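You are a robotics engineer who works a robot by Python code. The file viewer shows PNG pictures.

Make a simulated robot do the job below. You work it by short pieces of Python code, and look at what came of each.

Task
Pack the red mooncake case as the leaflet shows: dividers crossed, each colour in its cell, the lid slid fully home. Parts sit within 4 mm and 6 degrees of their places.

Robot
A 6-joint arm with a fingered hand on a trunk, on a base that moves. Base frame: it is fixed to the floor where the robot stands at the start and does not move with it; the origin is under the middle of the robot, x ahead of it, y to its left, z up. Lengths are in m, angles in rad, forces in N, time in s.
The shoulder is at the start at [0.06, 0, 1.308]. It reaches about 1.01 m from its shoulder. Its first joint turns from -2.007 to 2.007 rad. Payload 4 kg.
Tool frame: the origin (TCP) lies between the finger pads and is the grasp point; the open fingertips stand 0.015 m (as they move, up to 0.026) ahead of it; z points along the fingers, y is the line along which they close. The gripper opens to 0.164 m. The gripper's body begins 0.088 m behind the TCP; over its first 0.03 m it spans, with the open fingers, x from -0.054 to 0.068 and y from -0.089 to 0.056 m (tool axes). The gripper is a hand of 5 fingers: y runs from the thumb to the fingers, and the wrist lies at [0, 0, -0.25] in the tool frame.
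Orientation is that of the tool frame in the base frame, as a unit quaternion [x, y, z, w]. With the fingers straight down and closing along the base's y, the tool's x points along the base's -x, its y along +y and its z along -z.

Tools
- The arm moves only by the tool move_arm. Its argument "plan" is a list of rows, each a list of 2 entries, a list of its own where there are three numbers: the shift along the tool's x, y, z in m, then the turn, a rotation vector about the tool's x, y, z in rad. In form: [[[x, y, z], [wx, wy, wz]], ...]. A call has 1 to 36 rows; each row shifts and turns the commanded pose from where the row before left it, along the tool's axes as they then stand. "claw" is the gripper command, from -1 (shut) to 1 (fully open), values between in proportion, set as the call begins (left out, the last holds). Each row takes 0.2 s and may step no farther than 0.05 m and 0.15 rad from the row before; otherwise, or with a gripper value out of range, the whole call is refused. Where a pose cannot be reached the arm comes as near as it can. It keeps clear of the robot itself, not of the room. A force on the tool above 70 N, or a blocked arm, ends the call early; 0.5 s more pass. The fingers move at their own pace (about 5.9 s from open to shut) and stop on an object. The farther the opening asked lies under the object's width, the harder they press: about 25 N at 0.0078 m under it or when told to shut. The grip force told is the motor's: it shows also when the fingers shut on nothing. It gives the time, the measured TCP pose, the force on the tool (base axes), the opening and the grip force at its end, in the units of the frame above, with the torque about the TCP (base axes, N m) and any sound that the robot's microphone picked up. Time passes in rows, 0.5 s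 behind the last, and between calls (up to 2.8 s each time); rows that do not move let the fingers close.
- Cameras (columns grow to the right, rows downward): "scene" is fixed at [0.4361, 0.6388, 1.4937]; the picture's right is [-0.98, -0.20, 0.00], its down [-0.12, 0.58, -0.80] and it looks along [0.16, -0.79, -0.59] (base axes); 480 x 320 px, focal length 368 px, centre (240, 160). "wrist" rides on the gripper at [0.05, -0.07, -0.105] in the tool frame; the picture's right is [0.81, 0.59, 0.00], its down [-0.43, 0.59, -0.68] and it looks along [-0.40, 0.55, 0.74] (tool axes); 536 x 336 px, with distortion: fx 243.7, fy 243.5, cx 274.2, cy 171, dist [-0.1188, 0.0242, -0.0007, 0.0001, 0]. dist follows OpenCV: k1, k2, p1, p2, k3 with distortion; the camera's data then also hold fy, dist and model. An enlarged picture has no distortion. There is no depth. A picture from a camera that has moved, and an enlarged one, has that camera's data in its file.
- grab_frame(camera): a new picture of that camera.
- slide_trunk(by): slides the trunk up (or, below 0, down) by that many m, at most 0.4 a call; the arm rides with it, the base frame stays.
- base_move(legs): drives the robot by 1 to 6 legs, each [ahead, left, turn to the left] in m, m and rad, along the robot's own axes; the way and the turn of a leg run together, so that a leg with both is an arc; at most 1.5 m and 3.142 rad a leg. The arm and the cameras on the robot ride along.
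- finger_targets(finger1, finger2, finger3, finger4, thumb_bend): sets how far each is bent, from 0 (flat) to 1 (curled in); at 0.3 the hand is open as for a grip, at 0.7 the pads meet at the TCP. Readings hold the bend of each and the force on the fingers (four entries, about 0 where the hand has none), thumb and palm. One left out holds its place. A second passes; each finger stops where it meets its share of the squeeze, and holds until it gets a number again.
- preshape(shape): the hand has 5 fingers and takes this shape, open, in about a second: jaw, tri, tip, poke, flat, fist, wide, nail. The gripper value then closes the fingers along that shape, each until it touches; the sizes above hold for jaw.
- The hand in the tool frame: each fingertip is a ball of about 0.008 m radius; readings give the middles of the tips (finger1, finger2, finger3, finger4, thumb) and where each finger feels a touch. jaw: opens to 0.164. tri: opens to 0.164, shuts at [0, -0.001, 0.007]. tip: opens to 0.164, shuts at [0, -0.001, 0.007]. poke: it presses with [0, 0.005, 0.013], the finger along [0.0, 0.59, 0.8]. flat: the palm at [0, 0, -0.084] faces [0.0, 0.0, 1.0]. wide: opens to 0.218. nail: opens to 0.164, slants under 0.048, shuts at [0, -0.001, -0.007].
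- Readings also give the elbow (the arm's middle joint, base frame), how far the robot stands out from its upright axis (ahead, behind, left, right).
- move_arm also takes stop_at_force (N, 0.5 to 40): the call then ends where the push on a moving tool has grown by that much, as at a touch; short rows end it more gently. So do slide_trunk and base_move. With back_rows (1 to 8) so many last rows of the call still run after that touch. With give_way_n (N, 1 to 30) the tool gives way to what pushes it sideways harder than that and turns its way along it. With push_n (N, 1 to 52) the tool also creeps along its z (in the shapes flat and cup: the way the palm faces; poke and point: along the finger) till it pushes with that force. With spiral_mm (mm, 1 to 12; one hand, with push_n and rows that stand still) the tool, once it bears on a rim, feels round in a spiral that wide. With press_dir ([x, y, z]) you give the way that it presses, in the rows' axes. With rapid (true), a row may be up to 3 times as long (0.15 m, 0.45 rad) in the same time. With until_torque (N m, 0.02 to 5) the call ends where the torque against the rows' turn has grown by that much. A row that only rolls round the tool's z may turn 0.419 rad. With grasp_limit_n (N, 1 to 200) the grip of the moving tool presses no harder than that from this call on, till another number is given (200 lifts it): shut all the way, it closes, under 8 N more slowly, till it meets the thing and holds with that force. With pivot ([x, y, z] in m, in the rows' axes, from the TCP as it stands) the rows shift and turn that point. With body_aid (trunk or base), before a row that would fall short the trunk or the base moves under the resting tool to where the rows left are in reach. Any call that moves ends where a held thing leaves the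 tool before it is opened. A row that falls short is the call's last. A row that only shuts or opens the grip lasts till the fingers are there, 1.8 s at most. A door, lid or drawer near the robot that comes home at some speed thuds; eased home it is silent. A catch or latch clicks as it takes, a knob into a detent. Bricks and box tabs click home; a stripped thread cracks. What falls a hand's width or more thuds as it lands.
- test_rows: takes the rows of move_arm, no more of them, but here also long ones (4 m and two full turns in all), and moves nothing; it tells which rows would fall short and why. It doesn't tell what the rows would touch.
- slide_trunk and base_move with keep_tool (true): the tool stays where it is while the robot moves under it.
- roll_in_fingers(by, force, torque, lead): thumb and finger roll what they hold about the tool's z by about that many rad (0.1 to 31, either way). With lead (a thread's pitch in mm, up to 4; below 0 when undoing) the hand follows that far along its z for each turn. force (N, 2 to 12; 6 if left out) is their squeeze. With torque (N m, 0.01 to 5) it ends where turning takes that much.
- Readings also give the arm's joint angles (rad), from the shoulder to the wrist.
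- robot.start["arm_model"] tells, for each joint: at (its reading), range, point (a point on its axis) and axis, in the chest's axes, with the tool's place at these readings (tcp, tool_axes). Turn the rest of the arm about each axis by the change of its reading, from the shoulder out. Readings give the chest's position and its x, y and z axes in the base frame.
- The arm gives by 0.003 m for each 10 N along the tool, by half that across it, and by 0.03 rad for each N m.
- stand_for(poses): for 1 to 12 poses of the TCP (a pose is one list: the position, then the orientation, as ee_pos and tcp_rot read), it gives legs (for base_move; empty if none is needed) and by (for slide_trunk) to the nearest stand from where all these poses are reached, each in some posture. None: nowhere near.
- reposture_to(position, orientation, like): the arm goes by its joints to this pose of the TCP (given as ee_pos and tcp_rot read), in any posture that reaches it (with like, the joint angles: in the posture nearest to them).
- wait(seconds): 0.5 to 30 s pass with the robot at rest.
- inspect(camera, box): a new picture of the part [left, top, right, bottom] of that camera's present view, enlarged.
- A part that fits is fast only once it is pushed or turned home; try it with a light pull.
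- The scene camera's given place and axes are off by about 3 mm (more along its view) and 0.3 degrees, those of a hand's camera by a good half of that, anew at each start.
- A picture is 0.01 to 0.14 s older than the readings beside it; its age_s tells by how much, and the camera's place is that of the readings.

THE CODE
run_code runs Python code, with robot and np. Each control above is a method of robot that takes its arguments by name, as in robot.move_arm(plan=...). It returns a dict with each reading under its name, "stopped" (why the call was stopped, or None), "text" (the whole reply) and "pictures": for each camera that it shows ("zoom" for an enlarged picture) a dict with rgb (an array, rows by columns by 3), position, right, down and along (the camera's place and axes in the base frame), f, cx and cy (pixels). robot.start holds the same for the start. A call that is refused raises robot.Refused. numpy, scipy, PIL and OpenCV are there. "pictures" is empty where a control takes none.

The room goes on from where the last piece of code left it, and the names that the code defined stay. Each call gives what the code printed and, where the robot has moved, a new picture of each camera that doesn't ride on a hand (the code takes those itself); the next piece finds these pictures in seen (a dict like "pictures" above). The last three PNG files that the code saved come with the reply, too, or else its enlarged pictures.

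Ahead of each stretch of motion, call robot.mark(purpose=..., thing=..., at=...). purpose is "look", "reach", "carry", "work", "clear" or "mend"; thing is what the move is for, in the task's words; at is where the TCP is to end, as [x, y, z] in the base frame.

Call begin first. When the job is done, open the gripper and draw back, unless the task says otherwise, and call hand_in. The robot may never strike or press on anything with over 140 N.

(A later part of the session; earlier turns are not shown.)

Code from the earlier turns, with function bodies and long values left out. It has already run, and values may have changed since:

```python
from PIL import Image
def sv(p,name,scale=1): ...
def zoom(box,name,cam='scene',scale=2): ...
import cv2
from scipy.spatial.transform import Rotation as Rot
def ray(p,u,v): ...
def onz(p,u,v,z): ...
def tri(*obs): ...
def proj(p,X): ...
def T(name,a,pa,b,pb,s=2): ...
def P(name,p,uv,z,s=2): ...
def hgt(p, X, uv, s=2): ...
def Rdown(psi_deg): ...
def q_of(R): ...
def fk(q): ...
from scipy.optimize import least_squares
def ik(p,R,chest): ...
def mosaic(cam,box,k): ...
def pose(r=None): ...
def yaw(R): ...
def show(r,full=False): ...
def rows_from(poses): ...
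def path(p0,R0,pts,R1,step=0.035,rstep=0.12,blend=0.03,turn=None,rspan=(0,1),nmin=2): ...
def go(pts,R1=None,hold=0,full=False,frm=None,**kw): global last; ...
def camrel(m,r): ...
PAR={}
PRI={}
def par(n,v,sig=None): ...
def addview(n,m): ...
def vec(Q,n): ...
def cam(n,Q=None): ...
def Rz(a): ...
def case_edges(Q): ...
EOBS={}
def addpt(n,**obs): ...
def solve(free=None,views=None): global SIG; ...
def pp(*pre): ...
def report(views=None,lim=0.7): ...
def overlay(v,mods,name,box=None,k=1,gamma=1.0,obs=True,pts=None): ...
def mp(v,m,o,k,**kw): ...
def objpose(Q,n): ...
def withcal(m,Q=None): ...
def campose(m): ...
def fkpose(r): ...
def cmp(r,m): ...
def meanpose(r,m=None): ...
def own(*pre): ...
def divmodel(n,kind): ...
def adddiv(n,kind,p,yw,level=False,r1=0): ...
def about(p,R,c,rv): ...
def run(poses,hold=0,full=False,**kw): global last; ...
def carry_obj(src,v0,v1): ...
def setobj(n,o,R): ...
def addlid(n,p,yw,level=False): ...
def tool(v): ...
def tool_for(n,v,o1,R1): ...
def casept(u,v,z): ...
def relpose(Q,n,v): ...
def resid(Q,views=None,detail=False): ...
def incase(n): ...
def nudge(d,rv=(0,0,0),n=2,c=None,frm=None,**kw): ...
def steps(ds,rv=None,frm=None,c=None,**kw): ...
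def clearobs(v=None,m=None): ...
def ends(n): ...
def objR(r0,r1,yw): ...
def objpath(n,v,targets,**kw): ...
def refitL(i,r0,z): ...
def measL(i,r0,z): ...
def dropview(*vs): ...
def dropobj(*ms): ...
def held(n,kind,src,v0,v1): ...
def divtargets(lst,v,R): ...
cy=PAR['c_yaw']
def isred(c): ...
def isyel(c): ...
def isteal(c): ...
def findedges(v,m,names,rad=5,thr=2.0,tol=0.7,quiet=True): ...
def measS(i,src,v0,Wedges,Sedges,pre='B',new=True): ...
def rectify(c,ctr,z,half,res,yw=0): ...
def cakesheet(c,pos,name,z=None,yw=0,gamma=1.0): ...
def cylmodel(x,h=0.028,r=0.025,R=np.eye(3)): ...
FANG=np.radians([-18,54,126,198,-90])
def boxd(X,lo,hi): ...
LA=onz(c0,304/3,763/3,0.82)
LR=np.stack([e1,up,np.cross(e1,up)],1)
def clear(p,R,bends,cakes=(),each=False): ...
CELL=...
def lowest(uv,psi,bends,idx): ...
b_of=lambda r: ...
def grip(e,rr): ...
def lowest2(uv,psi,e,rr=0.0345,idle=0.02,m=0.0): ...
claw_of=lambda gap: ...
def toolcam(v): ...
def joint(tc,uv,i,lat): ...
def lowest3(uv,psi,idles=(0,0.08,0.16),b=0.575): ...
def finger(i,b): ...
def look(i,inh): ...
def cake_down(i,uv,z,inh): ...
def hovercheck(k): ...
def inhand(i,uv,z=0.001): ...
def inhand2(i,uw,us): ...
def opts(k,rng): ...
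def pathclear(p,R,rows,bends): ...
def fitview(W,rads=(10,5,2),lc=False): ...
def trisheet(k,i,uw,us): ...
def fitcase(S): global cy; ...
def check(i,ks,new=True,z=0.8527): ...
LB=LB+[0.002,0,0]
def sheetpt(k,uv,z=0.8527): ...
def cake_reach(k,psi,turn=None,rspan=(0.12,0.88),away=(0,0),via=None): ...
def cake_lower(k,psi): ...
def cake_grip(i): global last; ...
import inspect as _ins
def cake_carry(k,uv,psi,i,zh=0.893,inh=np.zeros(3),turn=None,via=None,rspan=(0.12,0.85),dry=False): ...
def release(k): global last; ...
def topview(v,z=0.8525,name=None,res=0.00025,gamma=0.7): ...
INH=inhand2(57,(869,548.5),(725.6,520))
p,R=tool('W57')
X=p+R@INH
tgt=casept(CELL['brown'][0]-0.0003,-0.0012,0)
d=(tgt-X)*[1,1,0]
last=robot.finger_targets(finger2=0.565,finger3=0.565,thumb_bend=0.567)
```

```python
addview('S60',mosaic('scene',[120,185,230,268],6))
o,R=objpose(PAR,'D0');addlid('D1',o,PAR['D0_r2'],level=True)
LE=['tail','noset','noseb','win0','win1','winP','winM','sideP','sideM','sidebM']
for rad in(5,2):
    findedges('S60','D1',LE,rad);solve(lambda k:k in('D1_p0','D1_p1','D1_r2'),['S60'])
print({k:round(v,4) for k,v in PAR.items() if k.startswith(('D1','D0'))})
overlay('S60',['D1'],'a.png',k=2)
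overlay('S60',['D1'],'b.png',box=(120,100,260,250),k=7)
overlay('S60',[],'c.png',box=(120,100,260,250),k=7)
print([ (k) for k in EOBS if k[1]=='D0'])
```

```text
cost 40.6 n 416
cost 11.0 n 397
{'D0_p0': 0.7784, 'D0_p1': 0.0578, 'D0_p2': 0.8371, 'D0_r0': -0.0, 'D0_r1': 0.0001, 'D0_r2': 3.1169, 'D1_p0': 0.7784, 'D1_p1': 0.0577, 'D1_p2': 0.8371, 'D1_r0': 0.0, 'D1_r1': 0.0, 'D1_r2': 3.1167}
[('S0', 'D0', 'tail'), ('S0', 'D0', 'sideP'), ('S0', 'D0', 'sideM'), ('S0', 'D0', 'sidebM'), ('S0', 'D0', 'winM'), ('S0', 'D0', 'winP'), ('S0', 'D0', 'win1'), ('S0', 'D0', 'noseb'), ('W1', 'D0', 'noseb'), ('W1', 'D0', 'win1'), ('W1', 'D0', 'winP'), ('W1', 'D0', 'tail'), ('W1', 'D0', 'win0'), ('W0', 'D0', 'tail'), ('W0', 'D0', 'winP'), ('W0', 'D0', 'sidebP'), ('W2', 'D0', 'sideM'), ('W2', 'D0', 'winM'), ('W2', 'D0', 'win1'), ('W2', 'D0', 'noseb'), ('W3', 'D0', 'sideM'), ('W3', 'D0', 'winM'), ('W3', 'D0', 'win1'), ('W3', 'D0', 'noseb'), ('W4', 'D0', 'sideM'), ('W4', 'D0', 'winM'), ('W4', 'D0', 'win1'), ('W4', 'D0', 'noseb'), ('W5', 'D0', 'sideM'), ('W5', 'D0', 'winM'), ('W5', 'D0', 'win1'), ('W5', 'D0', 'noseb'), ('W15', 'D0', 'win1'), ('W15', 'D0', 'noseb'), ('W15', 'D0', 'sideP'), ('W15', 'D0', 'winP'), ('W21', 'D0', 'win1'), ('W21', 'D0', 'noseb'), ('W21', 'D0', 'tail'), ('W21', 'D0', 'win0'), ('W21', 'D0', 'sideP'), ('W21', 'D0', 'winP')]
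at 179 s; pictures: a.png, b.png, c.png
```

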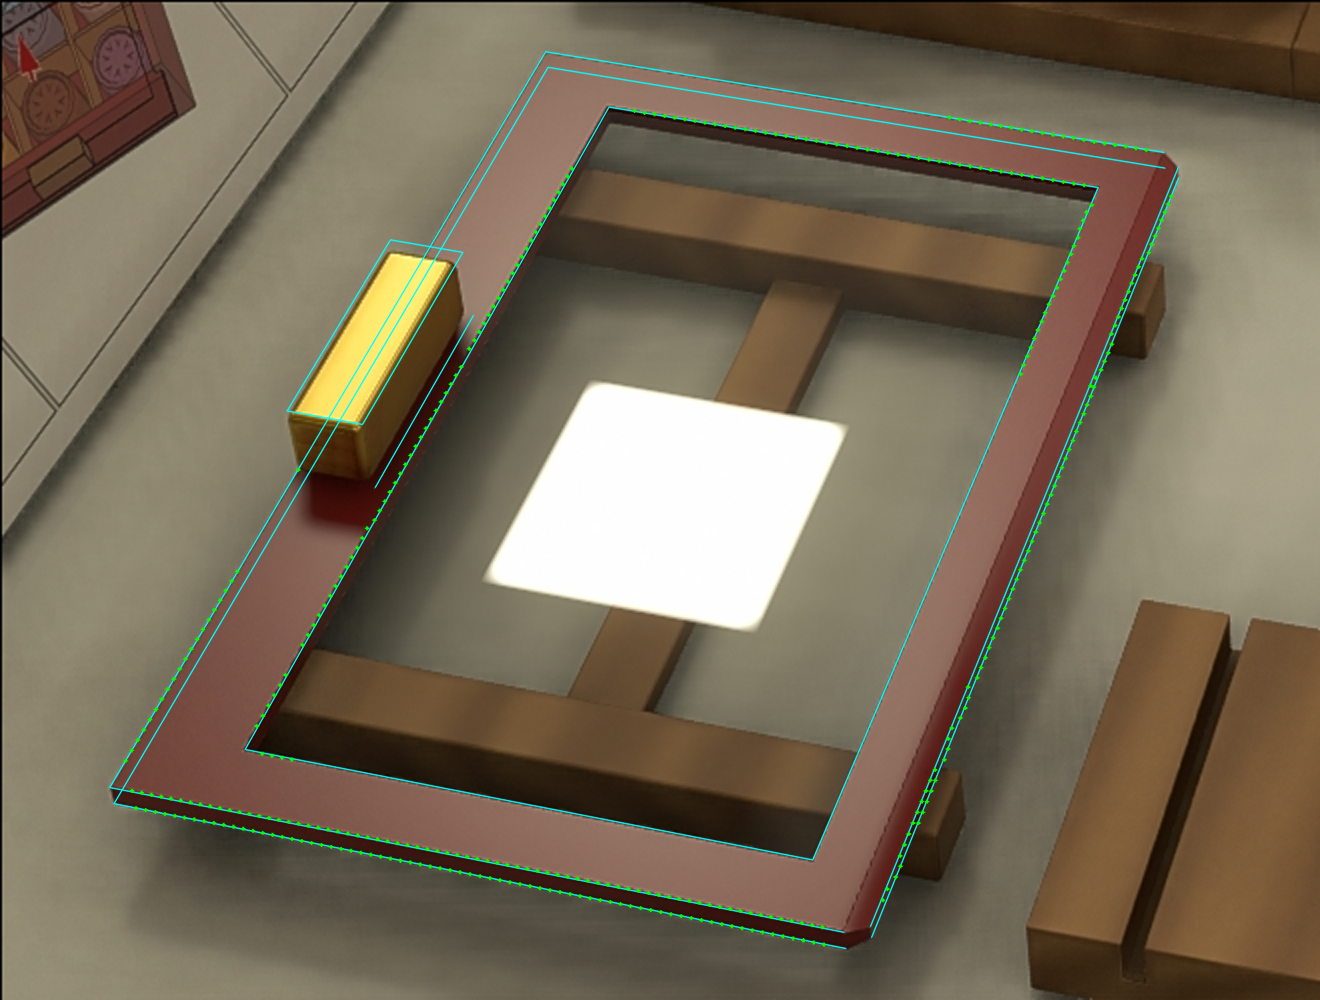

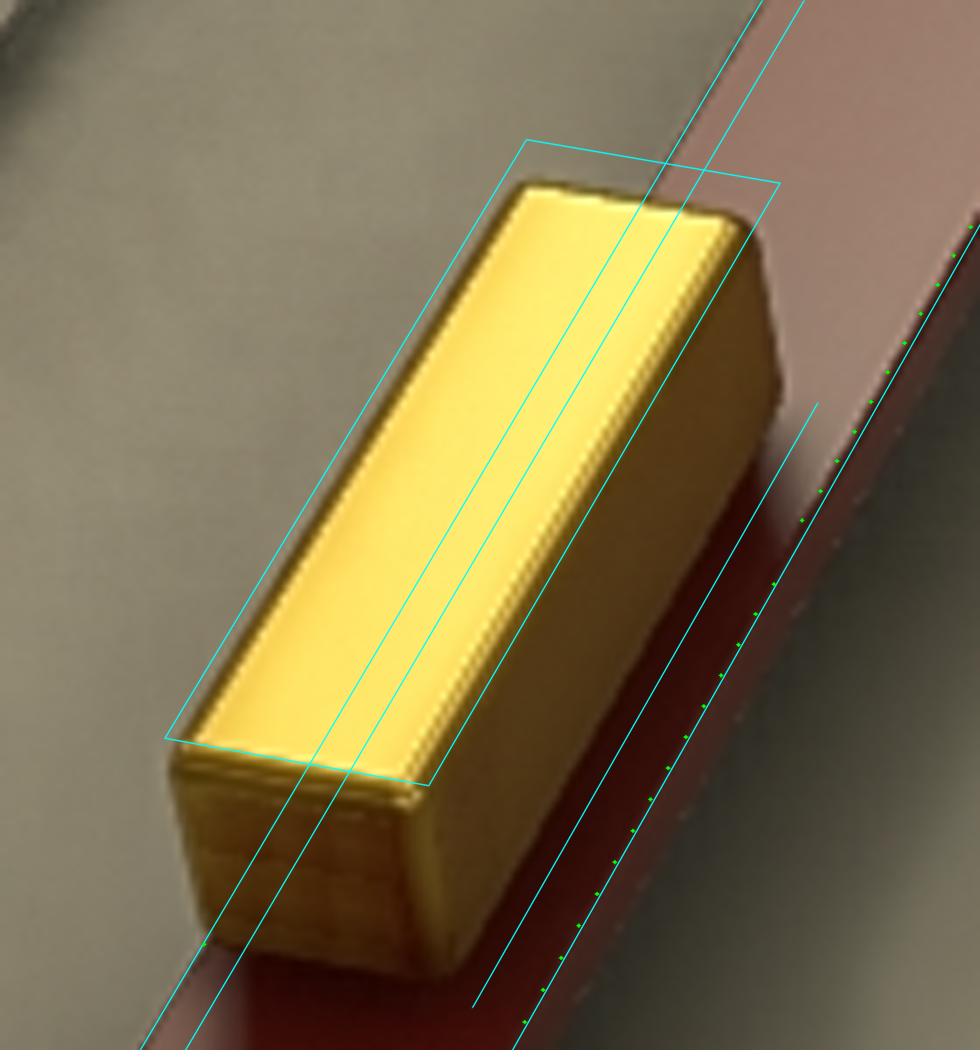

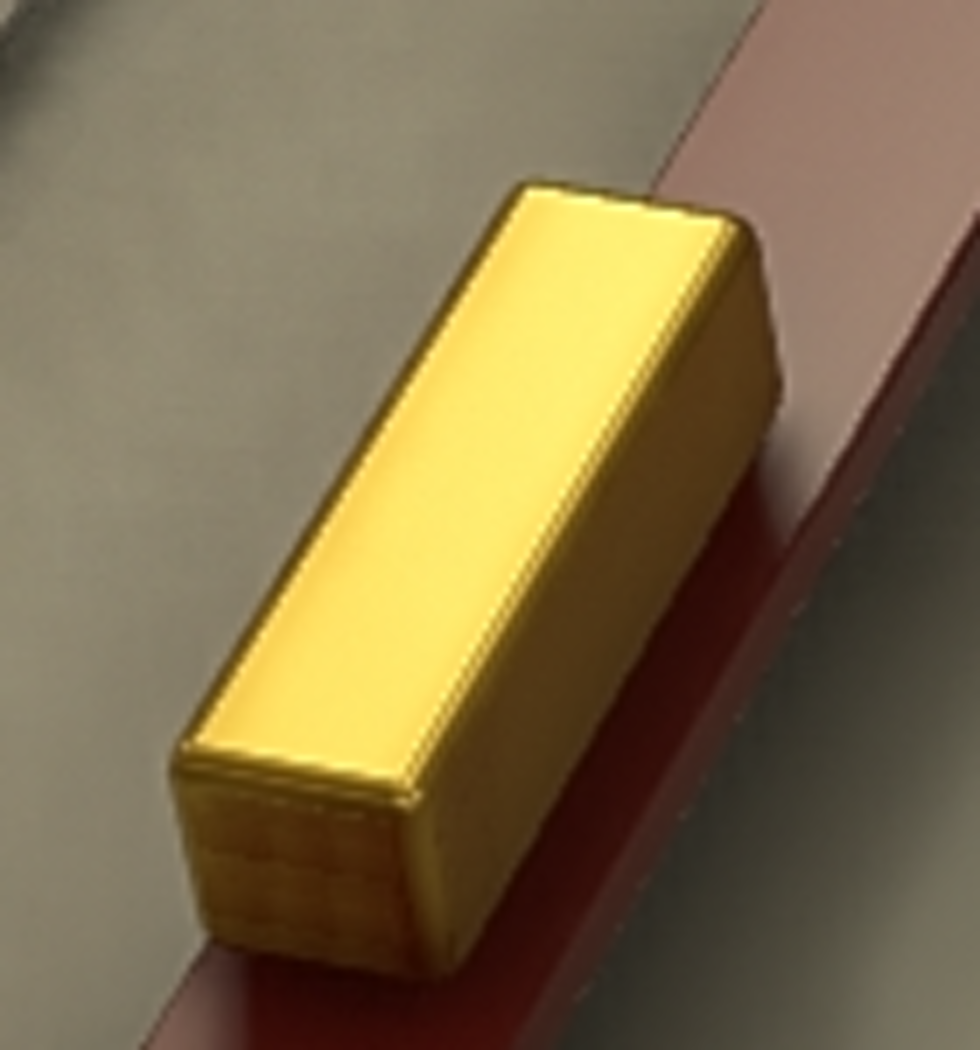

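```python
PAR.update(l_h0=0.0,l_h1=0.016,l_hb=0.024,l_hh=0.016)
for k in('l_h0','l_h1','l_hb','l_hh'): PRI[k]=(PAR[k],0.001)
for n,v in(('L4','W4'),('L5','W5'),('L6','W6'),('B15','W15'),('B16','W16'),('A21','W21')):
    try:
        o,R=objpose(PAR,n);p,Rt=tool(v);print(n,'up in tool',np.round(Rt.T@R[:,2],3),'origin',np.round(Rt.T@(o-p),4))
    except Exception as e: print(n,e)
overlay('W50',[],'a.png',box=(600,200,780,330),k=6,gamma=0.6)
overlay('S59',[],'b.png',box=(350,370,430,450),k=9,gamma=0.6)
overlay('S60',['D1'],'c.png',box=(120,100,260,250),k=5)
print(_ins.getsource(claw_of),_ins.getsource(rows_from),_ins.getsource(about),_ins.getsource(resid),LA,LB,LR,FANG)
```

```text
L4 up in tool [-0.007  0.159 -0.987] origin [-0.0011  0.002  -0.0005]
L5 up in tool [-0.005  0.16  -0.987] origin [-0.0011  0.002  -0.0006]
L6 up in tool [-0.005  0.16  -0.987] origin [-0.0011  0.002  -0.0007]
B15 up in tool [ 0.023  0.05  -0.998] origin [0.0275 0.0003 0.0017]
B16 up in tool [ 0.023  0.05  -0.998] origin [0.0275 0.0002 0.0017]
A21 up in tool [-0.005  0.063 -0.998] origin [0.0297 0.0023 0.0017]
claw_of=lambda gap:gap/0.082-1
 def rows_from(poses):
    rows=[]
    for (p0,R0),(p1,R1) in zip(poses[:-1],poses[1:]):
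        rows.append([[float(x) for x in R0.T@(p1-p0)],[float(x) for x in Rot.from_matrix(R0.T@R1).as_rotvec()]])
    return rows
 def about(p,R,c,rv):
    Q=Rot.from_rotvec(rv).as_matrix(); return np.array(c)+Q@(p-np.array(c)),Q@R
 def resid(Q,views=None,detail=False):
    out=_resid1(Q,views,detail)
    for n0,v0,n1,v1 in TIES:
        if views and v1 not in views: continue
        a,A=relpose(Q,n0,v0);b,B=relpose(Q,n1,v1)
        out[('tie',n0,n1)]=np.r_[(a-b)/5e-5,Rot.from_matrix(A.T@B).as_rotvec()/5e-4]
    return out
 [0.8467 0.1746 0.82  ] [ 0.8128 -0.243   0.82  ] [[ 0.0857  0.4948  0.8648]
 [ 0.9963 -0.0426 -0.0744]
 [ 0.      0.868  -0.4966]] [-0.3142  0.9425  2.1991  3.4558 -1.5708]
at 179 s; pictures: a.png, b.png, c.png
```

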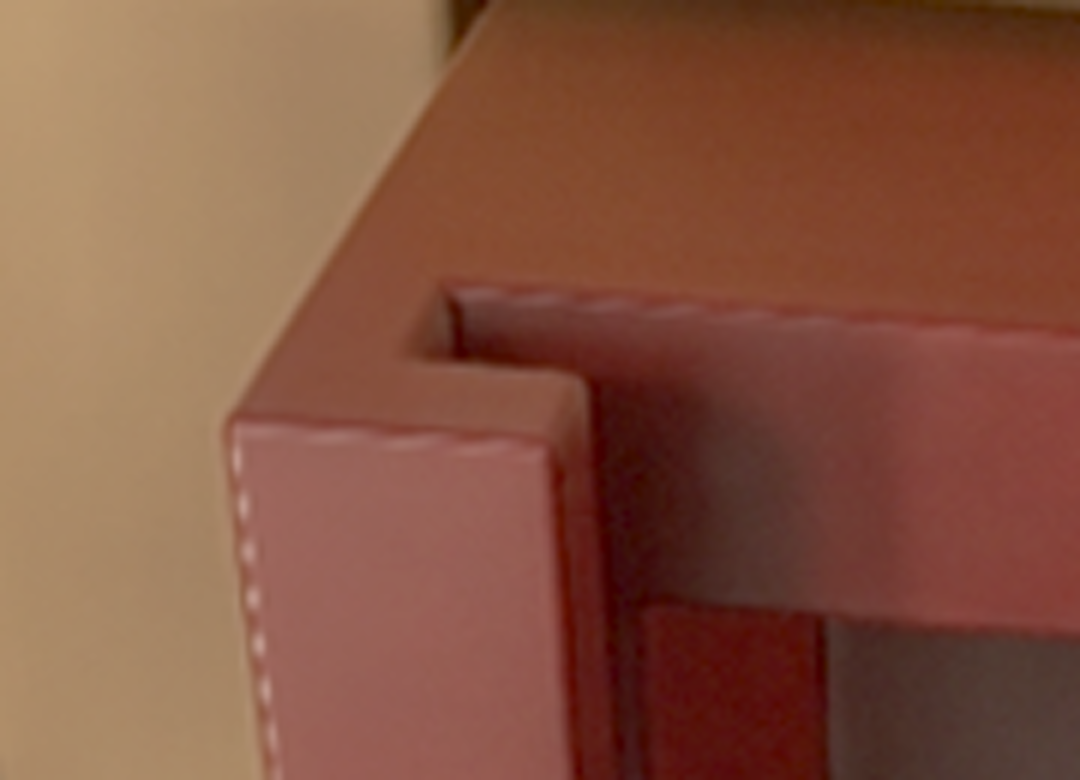

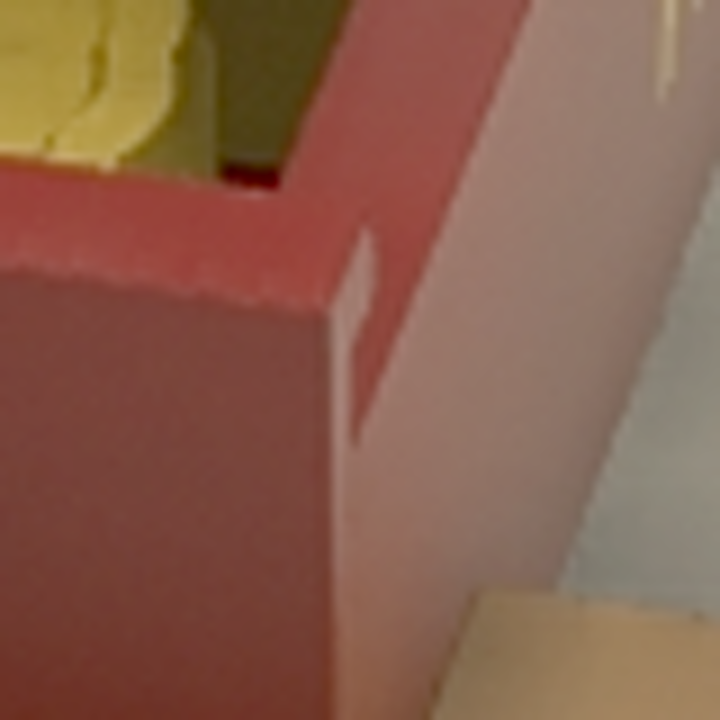

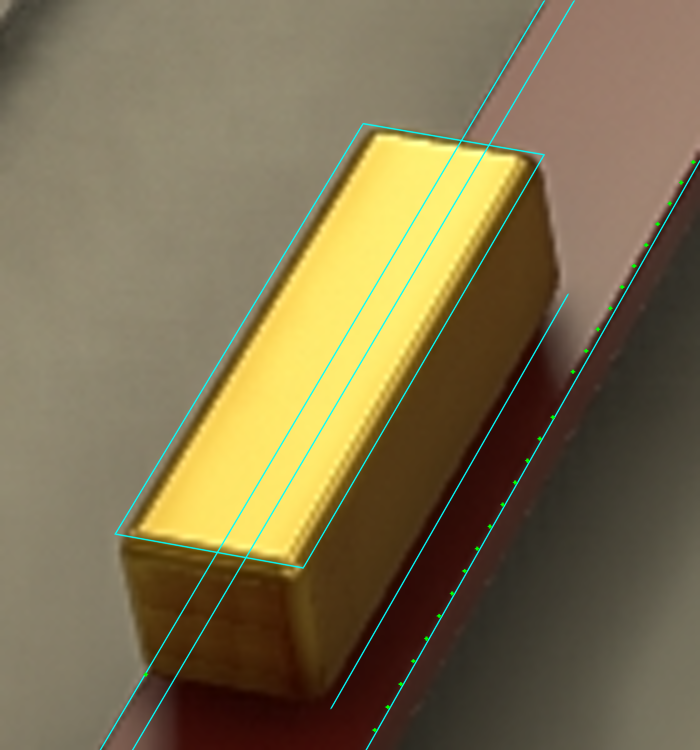

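```python
def Rpitch(psi,a): return Rdown(psi)@Rot.from_rotvec([-np.radians(a),0,0]).as_matrix()
o,Rl=objpose(PAR,'D1');psiL=np.degrees(PAR['D1_r2'])
RG=Rpitch(psiL,4);print(np.round(RG,3))
G=o+Rl@[0.008,0,0.0105]-RG@[0,0,0.007];print(G)
p,R=meanpose(last)
pts=[[p[0],p[1],0.925],[G[0],G[1],0.925],G+[0,0,0.026]];kw=dict(step=0.027,rstep=0.135,blend=0.025,rspan=(0.1,0.9),turn=1)
rows=path(p,R,pts,RG,**kw);print(len(rows),pathclear(p,R,rows,[0,0.58,0.58,0,0.58]))
print('camera to leaflet',(G+RG@[0.05,-0.07,-0.105]-LB)@LR)
print(robot.test_rows(plan=rows)['text'][-400:])
RI=Rpitch(np.degrees(cy),10);I0=casept(-0.0765-0.1475-0.02+0.008,0,0.885);I1=casept(-0.0765+0.008,0,0.885)
ps=[(p,R),(G+[0,0,0.07],RG),(G,RG),(G+[0,0,0.08],RG),((G+I0)/2+[0,0,0.07],Rpitch(90,10)),(I0+[0,0,0.055],RI),(I0,RI),(I1,RI)]
print(I0,I1);print(robot.test_rows(plan=rows_from(ps))['text'][-600:])
```

```text
[[-0.025 -0.997 -0.07 ]
 [-1.     0.025  0.002]
 [ 0.     0.07  -0.998]]
[0.7709 0.0579 0.8546]
21 [12, 26, 46, 52, 48, 40, 37, 37, 41, 35, 36, 44, 47, 50, 52, 52, 56, 61, 49, 40, 36]
camera to leaflet [ 0.251   0.1229 -0.0559]
every row is in reach
fingertips at the last pose, as now bent (base frame): [[0.807, -0.062, 0.896], [0.74, 0.038, 0.878], [0.741, 0.08, 0.878], [0.809, 0.169, 0.89], [0.806, 0.057, 0.872]]
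[ 0.4512 -0.2171  0.885 ] [ 0.6187 -0.2211  0.885 ]
would fall short: row 5, 6, 7 (row 5: joint 4, 6 at its end (1 is at the shoulder); short by 0.061 m and 0.454 rad; another posture of the arm reaches the last pose; with body_aid the robot looks for a place from which the rows are in reach)
fingertips at the last pose, as now bent (base frame): [[0.58, -0.102, 0.895], [0.649, -0.201, 0.885], [0.648, -0.243, 0.885], [0.579, -0.333, 0.89], [0.583, -0.221, 0.872]]
at 179 s; pictures: scene
```

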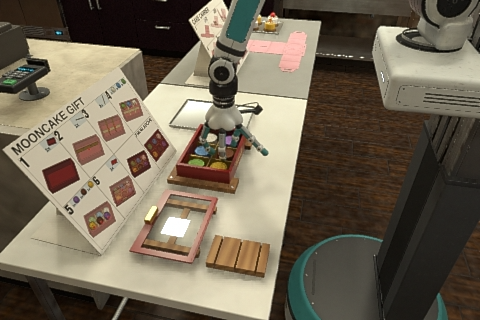

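```python
def ik(p,R,ch,q0):
    idx=[0,1,3,4,5,6]
    def f(x):
        q=np.zeros(7);q[idx]=x;a,B,_=fk(q);return np.r_[a+ch-p,0.3*Rot.from_matrix(B@R.T).as_rotvec()]
    s=least_squares(f,np.array(q0)[idx]);q=np.zeros(7);q[idx]=s.x;return q,np.linalg.norm(s.fun)
ch0=np.array(last['chest position'])
for d in([0,0,0],[-0.06,0,-0.06],[-0.08,0.08,-0.06],[-0.10,0.12,-0.06],[-0.12,0.2,0],[-0.12,0.3,0],[-0.05,0.3,0]):
    print('shift',d)
    for nm,pp_,RR in(('grasp',G,RG),('hover',I0+[0,0,0.05],Rpitch(-1.4,9)),('start4',I0,Rpitch(-1.4,4)),('start9',I0,Rpitch(-1.4,9)),('start14',I0,Rpitch(-1.4,14)),('end',I1,Rpitch(-1.4,9))):
        v=pp_-ch0-d-[0.06,0,0];az=np.arctan2(v[1],v[0])
        q,e=ik(pp_,RR,ch0+d,[-az,0.9,0,1.8,0,0.4,az-np.radians(yaw(RR))]);print('   ',nm,np.round(q,2),round(e,4))
```

```text
shift [0, 0, 0]
    grasp [-0.51  1.45  0.    0.75  0.04  1.   -2.63] 0.0
    hover [-0.29  0.55  0.    2.61  0.27 -0.17  0.04] 0.0
    start4 [-0.26  0.74  0.    2.49  0.12 -0.16  0.17] 0.0
    start9 [-0.29  0.75  0.    2.53  0.16 -0.3   0.15] 0.0
    start14 [-0.32  0.78  0.    2.57  0.19 -0.45  0.16] 0.0
    end [-0.16  0.82  0.    2.1  -0.4   0.07  0.59] 0.0
shift [-0.06, 0, -0.06]
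    grasp [-0.47  1.65  0.    0.21  0.03  1.33 -2.65] 0.0079
    hover [-0.23  0.37  0.    2.51 -0.33  0.12  0.58] 0.0
    start4 [-0.22  0.56  0.    2.41 -0.15  0.11  0.38] 0.0
    start9 [-0.23  0.55  0.    2.47  1.04 -0.05 -0.79] 0.0
    start14 [-0.25  0.55  0.    2.52  0.39 -0.17 -0.12] 0.0
    end [-0.14  0.74  0.    1.97 -0.09  0.28  0.25] 0.0
shift [-0.08, 0.08, -0.06]
    grasp [-0.36  1.55  0.    0.4   0.03  1.26 -2.76] 0.0
    hover [ 0.03  0.39  0.    2.47  0.01  0.13 -0.02] 0.0
    start4 [ 0.03  0.57  0.    2.37  0.01  0.13 -0.01] 0.0
    start9 [ 0.03  0.56  0.    2.43 -0.28 -0.01  0.27] 0.0
    start14 [ 0.03  0.56  0.    2.49 -0.01 -0.14  0.01] 0.0
    end [ 0.03  0.76  0.    1.92  0.    0.31 -0.01] 0.0
shift [-0.1, 0.12, -0.06]
    grasp [-0.3   1.65  0.    0.21  0.02  1.35 -2.82] 0.0016
    hover [ 0.14  0.42  0.    2.4   0.12  0.17 -0.23] 0.0
    start4 [ 0.14  0.59  0.    2.31  0.05  0.17 -0.16] 0.0
    start9 [ 0.14  0.58  0.    2.37  0.44  0.05 -0.56] 0.0
    start14 [ 0.15  0.57  0.    2.42 -0.32 -0.1   0.19] 0.0
    end [ 0.11  0.79  0.    1.84  0.04  0.35 -0.12] 0.0
shift [-0.12, 0.2, 0]
    grasp [-0.19  1.73  0.    0.21  0.02  1.25 -2.93] 0.0119
    hover [ 0.35  0.65  0.    2.24  0.46  0.11 -0.78] 0.0
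    start4 [ 0.33  0.81  0.    2.13  0.15  0.14 -0.46] 0.0
    start9 [ 0.35  0.8   0.    2.19  1.4   0.05 -1.72] 0.0
    start14 [ 0.36  0.8   0.    2.24 -0.58 -0.15  0.25] 0.0
    end [ 0.25  0.99  0.    1.66  0.1   0.35 -0.32] 0.0
shift [-0.12, 0.3, 0]
    grasp [-0.06  1.73  0.    0.21  0.01  1.27 -3.06] 0.0024
    hover [ 0.57  0.7   0.    2.11  0.39  0.21 -0.92] 0.0
    start4 [ 0.54  0.85  0.    2.    0.15  0.23 -0.66] 0.0
    start9 [ 0.57  0.84  0.    2.05  0.61  0.14 -1.15] 0.0
    start14 [ 0.6   0.83  0.    2.1   1.58  0.13 -2.13] 0.0
    end [ 0.42  1.04  0.    1.53  0.14  0.43 -0.52] 0.0
shift [-0.05, 0.3, 0]
    grasp [-0.07  1.31  0.    1.03  0.01  0.86 -3.06] 0.0
    hover [ 0.67  0.64  0.    2.28  0.76  0.14 -1.4 ] 0.0
    start4 [ 0.64  0.8   0.    2.17  0.34  0.12 -0.95] 0.0
    start9 [ 0.67  0.79  0.    2.22  1.52  0.09 -2.16] 0.0
    start14 [ 0.71  0.79  0.    2.26 -0.98 -0.19  0.3 ] 0.0
    end [ 0.47  0.94  0.    1.77  0.23  0.3  -0.67] 0.0
at 179 s; pictures: none, as the robot has not moved
```

```python
for d in([-0.18,0.07,0],[-0.22,0.07,0],[-0.24,0.0,0],[-0.24,0.07,0],[-0.11,0.2,-0.15],[-0.12,0.19,-0.2],[-0.11,-0.25,0],[-0.11,-0.2,0]):
    print('shift',d)
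    for nm,pp_,RR in(('grasp',G,RG),('hover',I0+[0,0,0.05],Rpitch(-1.4,9)),('start4',I0,Rpitch(-1.4,4)),('start9',I0,Rpitch(-1.4,9)),('start14',I0,Rpitch(-1.4,14)),('end',I1,Rpitch(-1.4,9))):
        v=pp_-ch0-d-[0.06,0,0];az=np.arctan2(v[1],v[0])
        q,e=ik(pp_,RR,ch0+d,[-az,0.9,0,1.8,0,0.4,az-np.radians(yaw(RR))]);print('   ',nm,np.round(q,2),round(e,4))
ims=[]
for pic in(robot.start['pictures']['scene'],robot.grab_frame(camera='scene')['pictures']['scene']):
    im=cv2.resize((255*(pic['rgb']/255.)**0.6).astype(np.uint8),None,fx=2,fy=2,interpolation=cv2.INTER_CUBIC)
    im=np.hstack([im,np.zeros((640,200,3),np.uint8)])
    c={k:np.array(pic[k]) for k in('position','right','down','along','f','cx','cy')}
    for ctr,col in(((0,0),(0,255,0)),((0.109,-0.287),(255,255,0)),((-0.12,-0.25),(255,0,255))):
        t=np.linspace(0,2*np.pi,60);X=np.c_[ctr[0]+0.344*np.cos(t),ctr[1]+0.31*np.sin(t),0*t]
        cv2.polylines(im,[(2*proj(c,X)).astype(np.int32)],True,col,1)
    ims.append(im)
Image.fromarray(np.vstack(ims)).save('a.png')
```

```text
shift [-0.18, 0.07, 0]
    grasp [-0.33  1.71  0.    0.21  0.03  1.12 -2.79] 0.0813
    hover [-0.    0.69  0.    2.13 -0.02  0.16  0.05] 0.0
    start4 [-0.    0.85  0.    2.01 -0.    0.21  0.03] 0.0
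    start9 [-0.    0.83  0.    2.07 -0.04  0.08  0.07] 0.0
    start14 [-0.    0.82  0.    2.13  0.1  -0.06 -0.07] 0.0
    end [ 0.01  1.06  0.    1.48 -0.01  0.44  0.02] 0.0
shift [-0.22, 0.07, 0]
    grasp [-0.32  1.71  0.    0.21  0.03  1.07 -2.81] 0.1104
    hover [-0.    0.74  0.    2.   -0.01  0.24  0.04] 0.0
    start4 [-0.    0.89  0.    1.88 -0.    0.3   0.03] 0.0
    start9 [-0.    0.87  0.    1.95 -0.02  0.16  0.05] 0.0
    start14 [-0.    0.86  0.    2.01 -0.24  0.02  0.27] 0.0
    end [ 0.01  1.15  0.    1.3  -0.    0.54  0.02] 0.0
shift [-0.24, 0.0, 0]
    grasp [-0.38  1.7   0.    0.21  0.03  1.01 -2.74] 0.1435
    hover [-0.15  0.78  0.    1.92 -0.09  0.29  0.26] 0.0
    start4 [-0.14  0.93  0.    1.8  -0.03  0.35  0.19] 0.0
    start9 [-0.15  0.9   0.    1.87 -0.12  0.22  0.29] 0.0
    start14 [-0.15  0.89  0.    1.93 -0.48  0.09  0.65] 0.0
    end [-0.1   1.2   0.    1.18 -0.03  0.61  0.15] 0.0
shift [-0.24, 0.07, 0]
    grasp [-0.31  1.7   0.    0.21  0.03  1.05 -2.81] 0.1251
    hover [-0.    0.77  0.    1.94 -0.01  0.28  0.04] 0.0
    start4 [-0.    0.92  0.    1.81 -0.    0.34  0.03] 0.0
    start9 [-0.    0.9   0.    1.88 -0.02  0.2   0.04] 0.0
    start14 [-0.    0.88  0.    1.95 -0.09  0.07  0.12] 0.0
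    end [ 0.01  1.19  0.    1.2  -0.    0.59  0.02] 0.0
shift [-0.11, 0.2, -0.15]
    grasp [-0.2   1.29  0.    0.66  0.02  1.26 -2.93] 0.0
    hover [ 0.36  0.21  0.    2.33  0.12  0.45 -0.43] 0.0
    start4 [ 0.34  0.38  0.    2.27  0.05  0.43 -0.36] 0.0
    start9 [ 0.36  0.35  0.    2.33  0.16  0.32 -0.48] 0.0
    start14 [ 0.37  0.32  0.    2.39  0.4   0.22 -0.73] 0.0
    end [ 0.25  0.64  0.    1.8   0.07  0.55 -0.28] 0.0
shift [-0.12, 0.19, -0.2]
    grasp [-0.21  1.29  0.    0.53  0.02  1.39 -2.91] 0.0
    hover [ 0.32  0.11  0.    2.29  0.08  0.59 -0.36] 0.0
    start4 [ 0.31  0.26  0.    2.25  0.04  0.57 -0.31] 0.0
    start9 [ 0.32  0.22  0.    2.31  0.1   0.46 -0.39] 0.0
    start14 [ 0.34  0.19  0.    2.37  0.22  0.35 -0.51] 0.0
    end [ 0.23  0.57  0.    1.77  0.05  0.65 -0.25] 0.0
shift [-0.11, -0.25, 0]
    grasp [-0.69  1.7   0.    0.21  0.05  0.98 -2.44] 0.156
    hover [-0.74  0.76  0.    1.95 -0.34  0.33  1.09] 0.0
    start4 [-0.71  0.9   0.    1.85 -0.14  0.34  0.87] 0.0
    start9 [-0.74  0.89  0.    1.9  -0.43  0.26  1.18] 0.0
    start14 [-0.78  0.88  0.    1.95 -0.9   0.22  1.67] 0.0
    end [-0.55  1.1   0.    1.4  -0.17  0.52  0.72] 0.0
shift [-0.11, -0.2, 0]
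    grasp [-0.64  1.7   0.    0.21  0.05  1.02 -2.49] 0.1319
    hover [-0.66  0.72  0.    2.06 -0.39  0.26  1.06] 0.0
    start4 [-0.63  0.87  0.    1.95 -0.16  0.27  0.8 ] 0.0
    start9 [-0.66  0.85  0.    2.01 -0.55  0.19  1.22] 0.0
    start14 [-0.69  0.85  0.    2.05 -1.23  0.17  1.93] 0.0
    end [-0.48  1.05  0.    1.5  -0.17  0.45  0.65] 0.0
at 179 s; pictures: a.png
```

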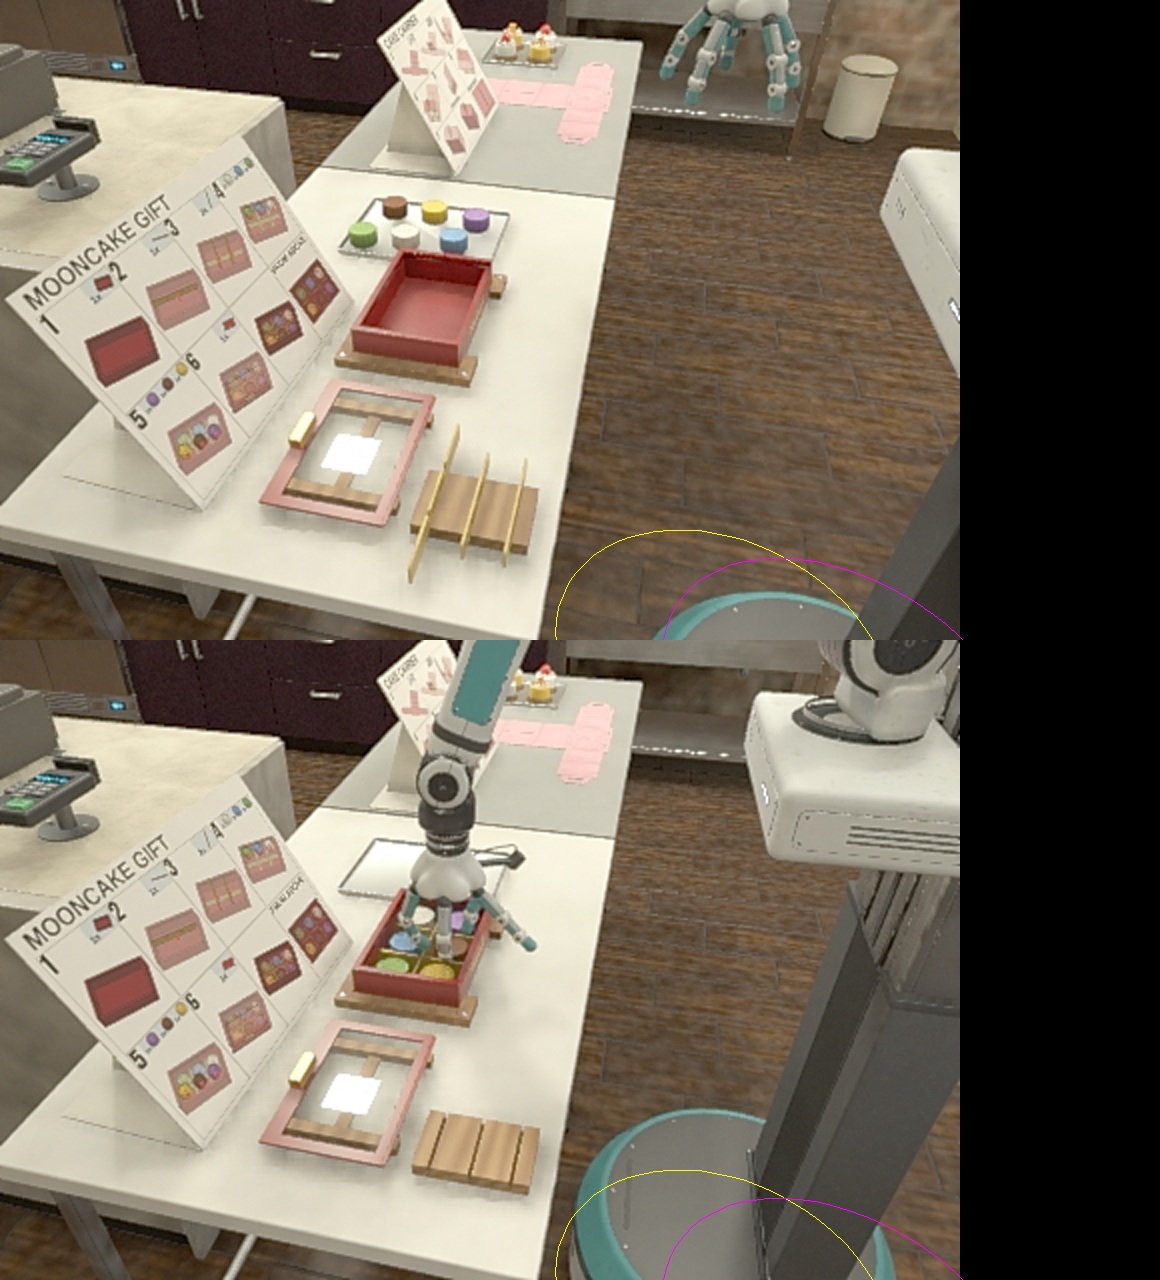

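```python
robot.mark(purpose='reach',thing='lid handle',at=list(map(float,G)))
p,R=meanpose(last)
go([[p[0],p[1],0.925],[G[0],G[1],0.925],G+[0,0,0.026]],RG,frm=(p,R),step=0.027,rstep=0.135,blend=0.025,rspan=(0.1,0.9),turn=1,claw=claw_of(0.046),grasp_limit_n=25,full=True)
addview('W61',mosaic('wrist',[30,0,490,300],3));addview('S61',mosaic('scene',[120,105,260,268],5))
fitcase('S61')
for rad in(14,6,2):
    findedges('W61','D1',['tail','win0','win1','winP','winM','sideP','sideM'],rad);solve(own('W61'),['W61'])
p,R=tool('W61');print(p-G,meanpose(last)[0]-G,np.degrees(Rot.from_matrix(R@RG.T).as_rotvec()))
overlay('W61',['D1'],'a.png');overlay('S61',['D1'],'b.png');topview('S61',name='c.png');
```

```text
t 184.0 p [0.7695 0.0599 0.8808] psi 178.95 zax [-0.0664  0.0049 -0.9978] F [-0.3, 0.0, -0.8] T [0.0, 0.0, -0.02] gap 0.0465 ff 0.0 stopped None
  bend [0.0, 0.59, 0.59, 0.0, 0.59] forces [0.1, 0.0, 0.0, 0.1, 0.0, 0.0] 
  tips [[0.1112, -0.036, -0.0097], [0.0182, 0.0249, 0.0049], [-0.0176, 0.0249, 0.0052], [-0.1132, -0.0359, -0.0111], [0.0005, -0.0317, 0.0072]] 
  q [-0.517, 1.374, 0.0, 0.824, 0.042, 0.998, -2.634]
  extra {"joints allow a turn about the tool's z of": [5.585, -0.349]}
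case [ 0.6872 -0.2227 -0.0239]
cost 343.0 n 213
cost 21.6 n 267
cost 18.3 n 263
[-0.0013  0.0028  0.026 ] [-0.0019  0.0022  0.0263] [-0.0798 -0.2011  0.3628]
at 184 s; pictures: scene, a.png, b.png, c.png
```

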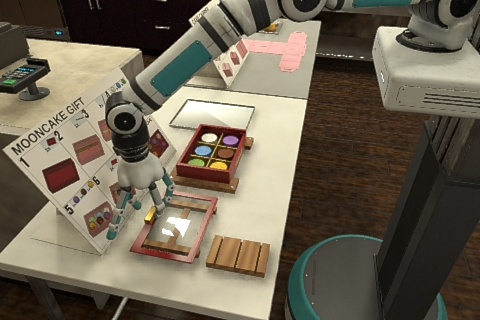

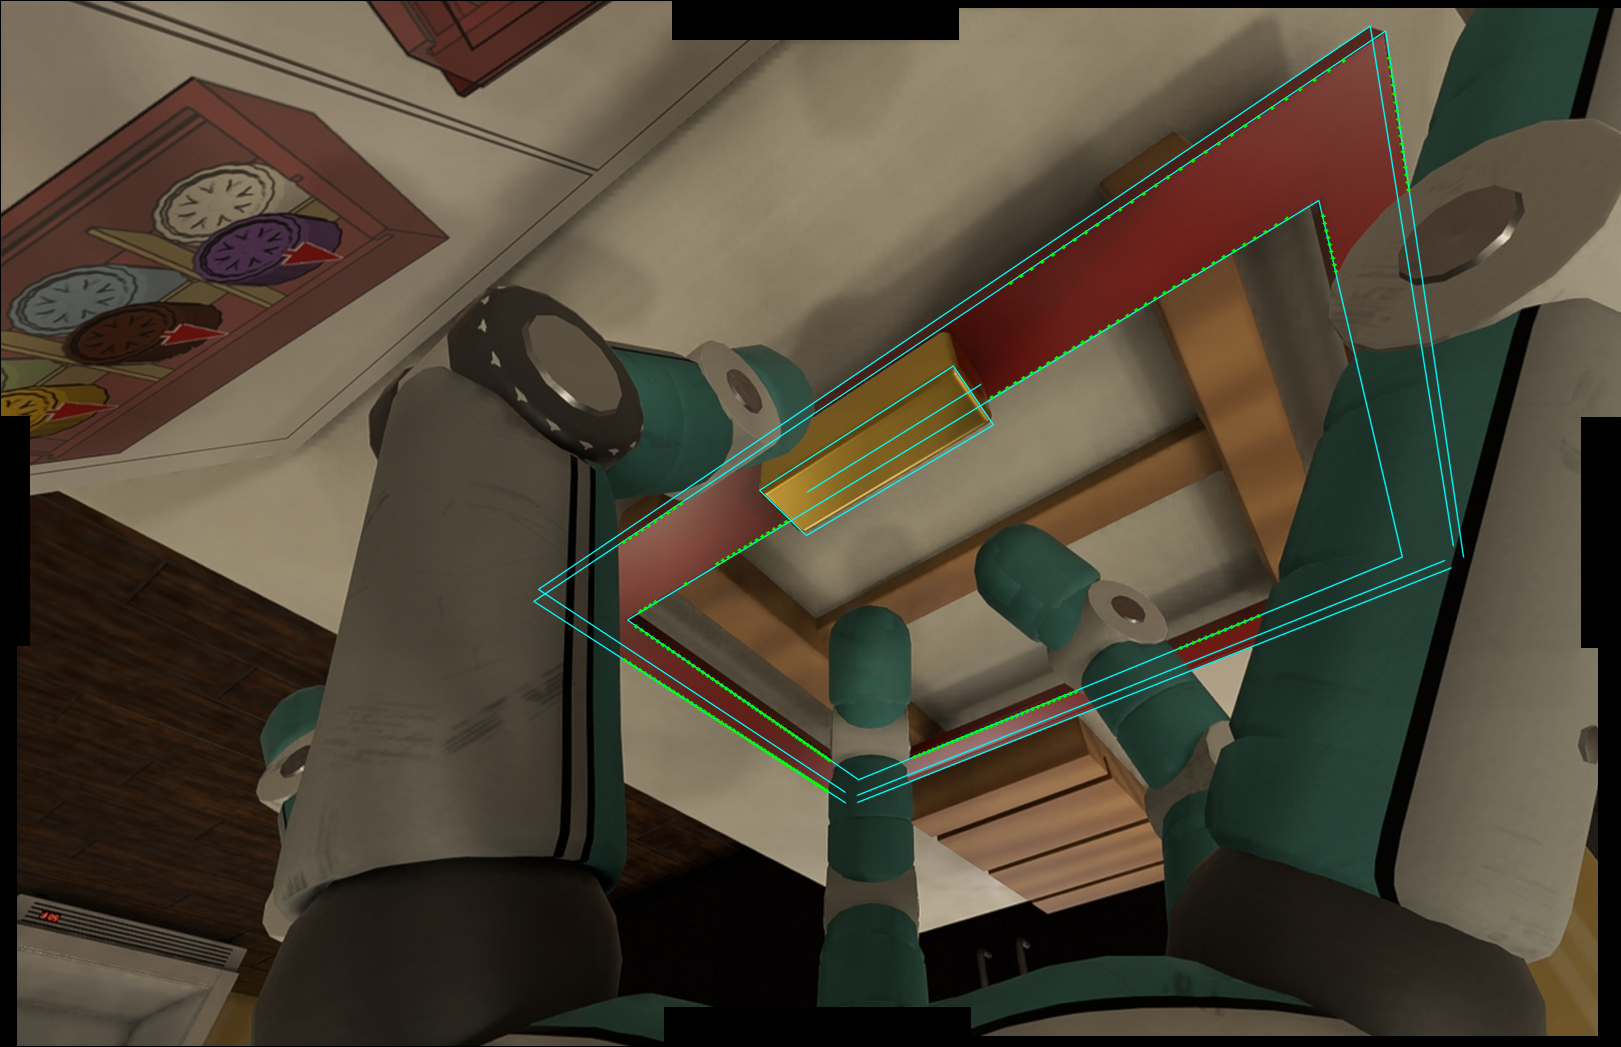

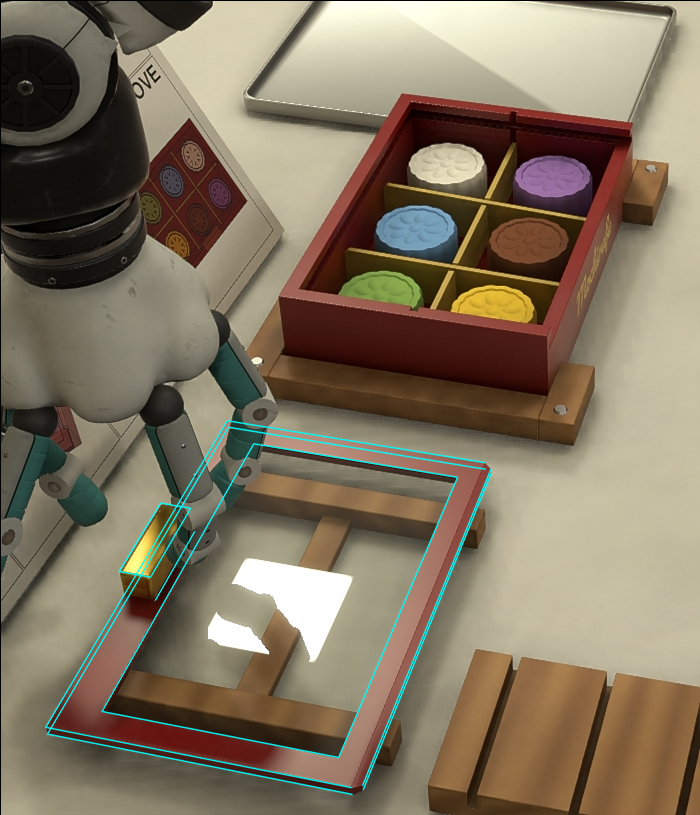

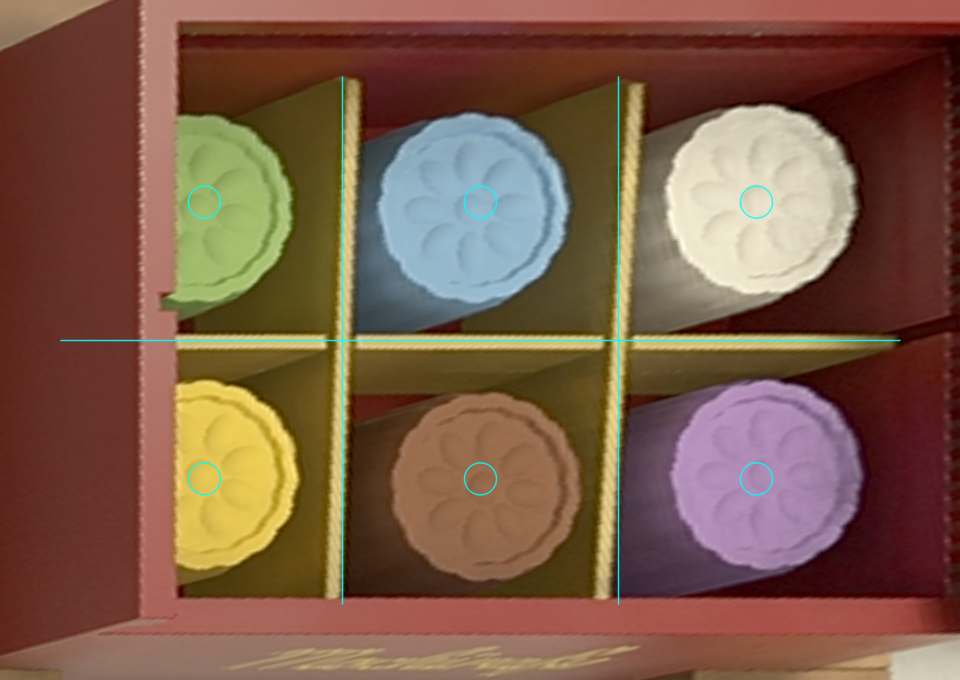

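```python
G=G+[0.0005,0,-0.0007]
go([G+[0,0,0.016],G],RG,frm=tool('W61'),step=0.011,blend=0.005,stop_at_force=3)
addview('W62',mosaic('wrist',[30,0,490,300],3));addview('S62',mosaic('scene',[120,185,230,268],6))
LW=['tail','win0','win1','winP','winM','sideP','sideM']
for rad in(14,6,2):
    findedges('W62','D1',LW,rad);solve(own('W62'),['W62'])
p,R=tool('W62');print(p-G,meanpose(last)[0]-G,np.degrees(Rot.from_matrix(R@RG.T).as_rotvec()));print(last['finger forces'])
overlay('W62',['D1'],'a.png');overlay('S62',['D1'],'b.png',k=2)
```

```text
t 185.8 p [0.7717 0.0563 0.8552] psi 178.38 zax [-0.0678  0.0038 -0.9977] F [0.6, 0.3, -0.5] T [0.01, 0.01, 0.0] gap 0.0465 ff 0.0 stopped None
  extra {"joints allow a turn about the tool's z of": [5.585, -0.349]}
cost 212.0 n 186
cost 10.2 n 226
cost 12.7 n 238
[ 0.0004 -0.0031  0.0025] [-0.0001 -0.0015  0.0017] [-0.0908 -0.0474 -0.1591]
[0.0, 0.0, 0.0, 0.0, 0.0, 0.0]
at 186 s; pictures: scene, a.png, b.png
```

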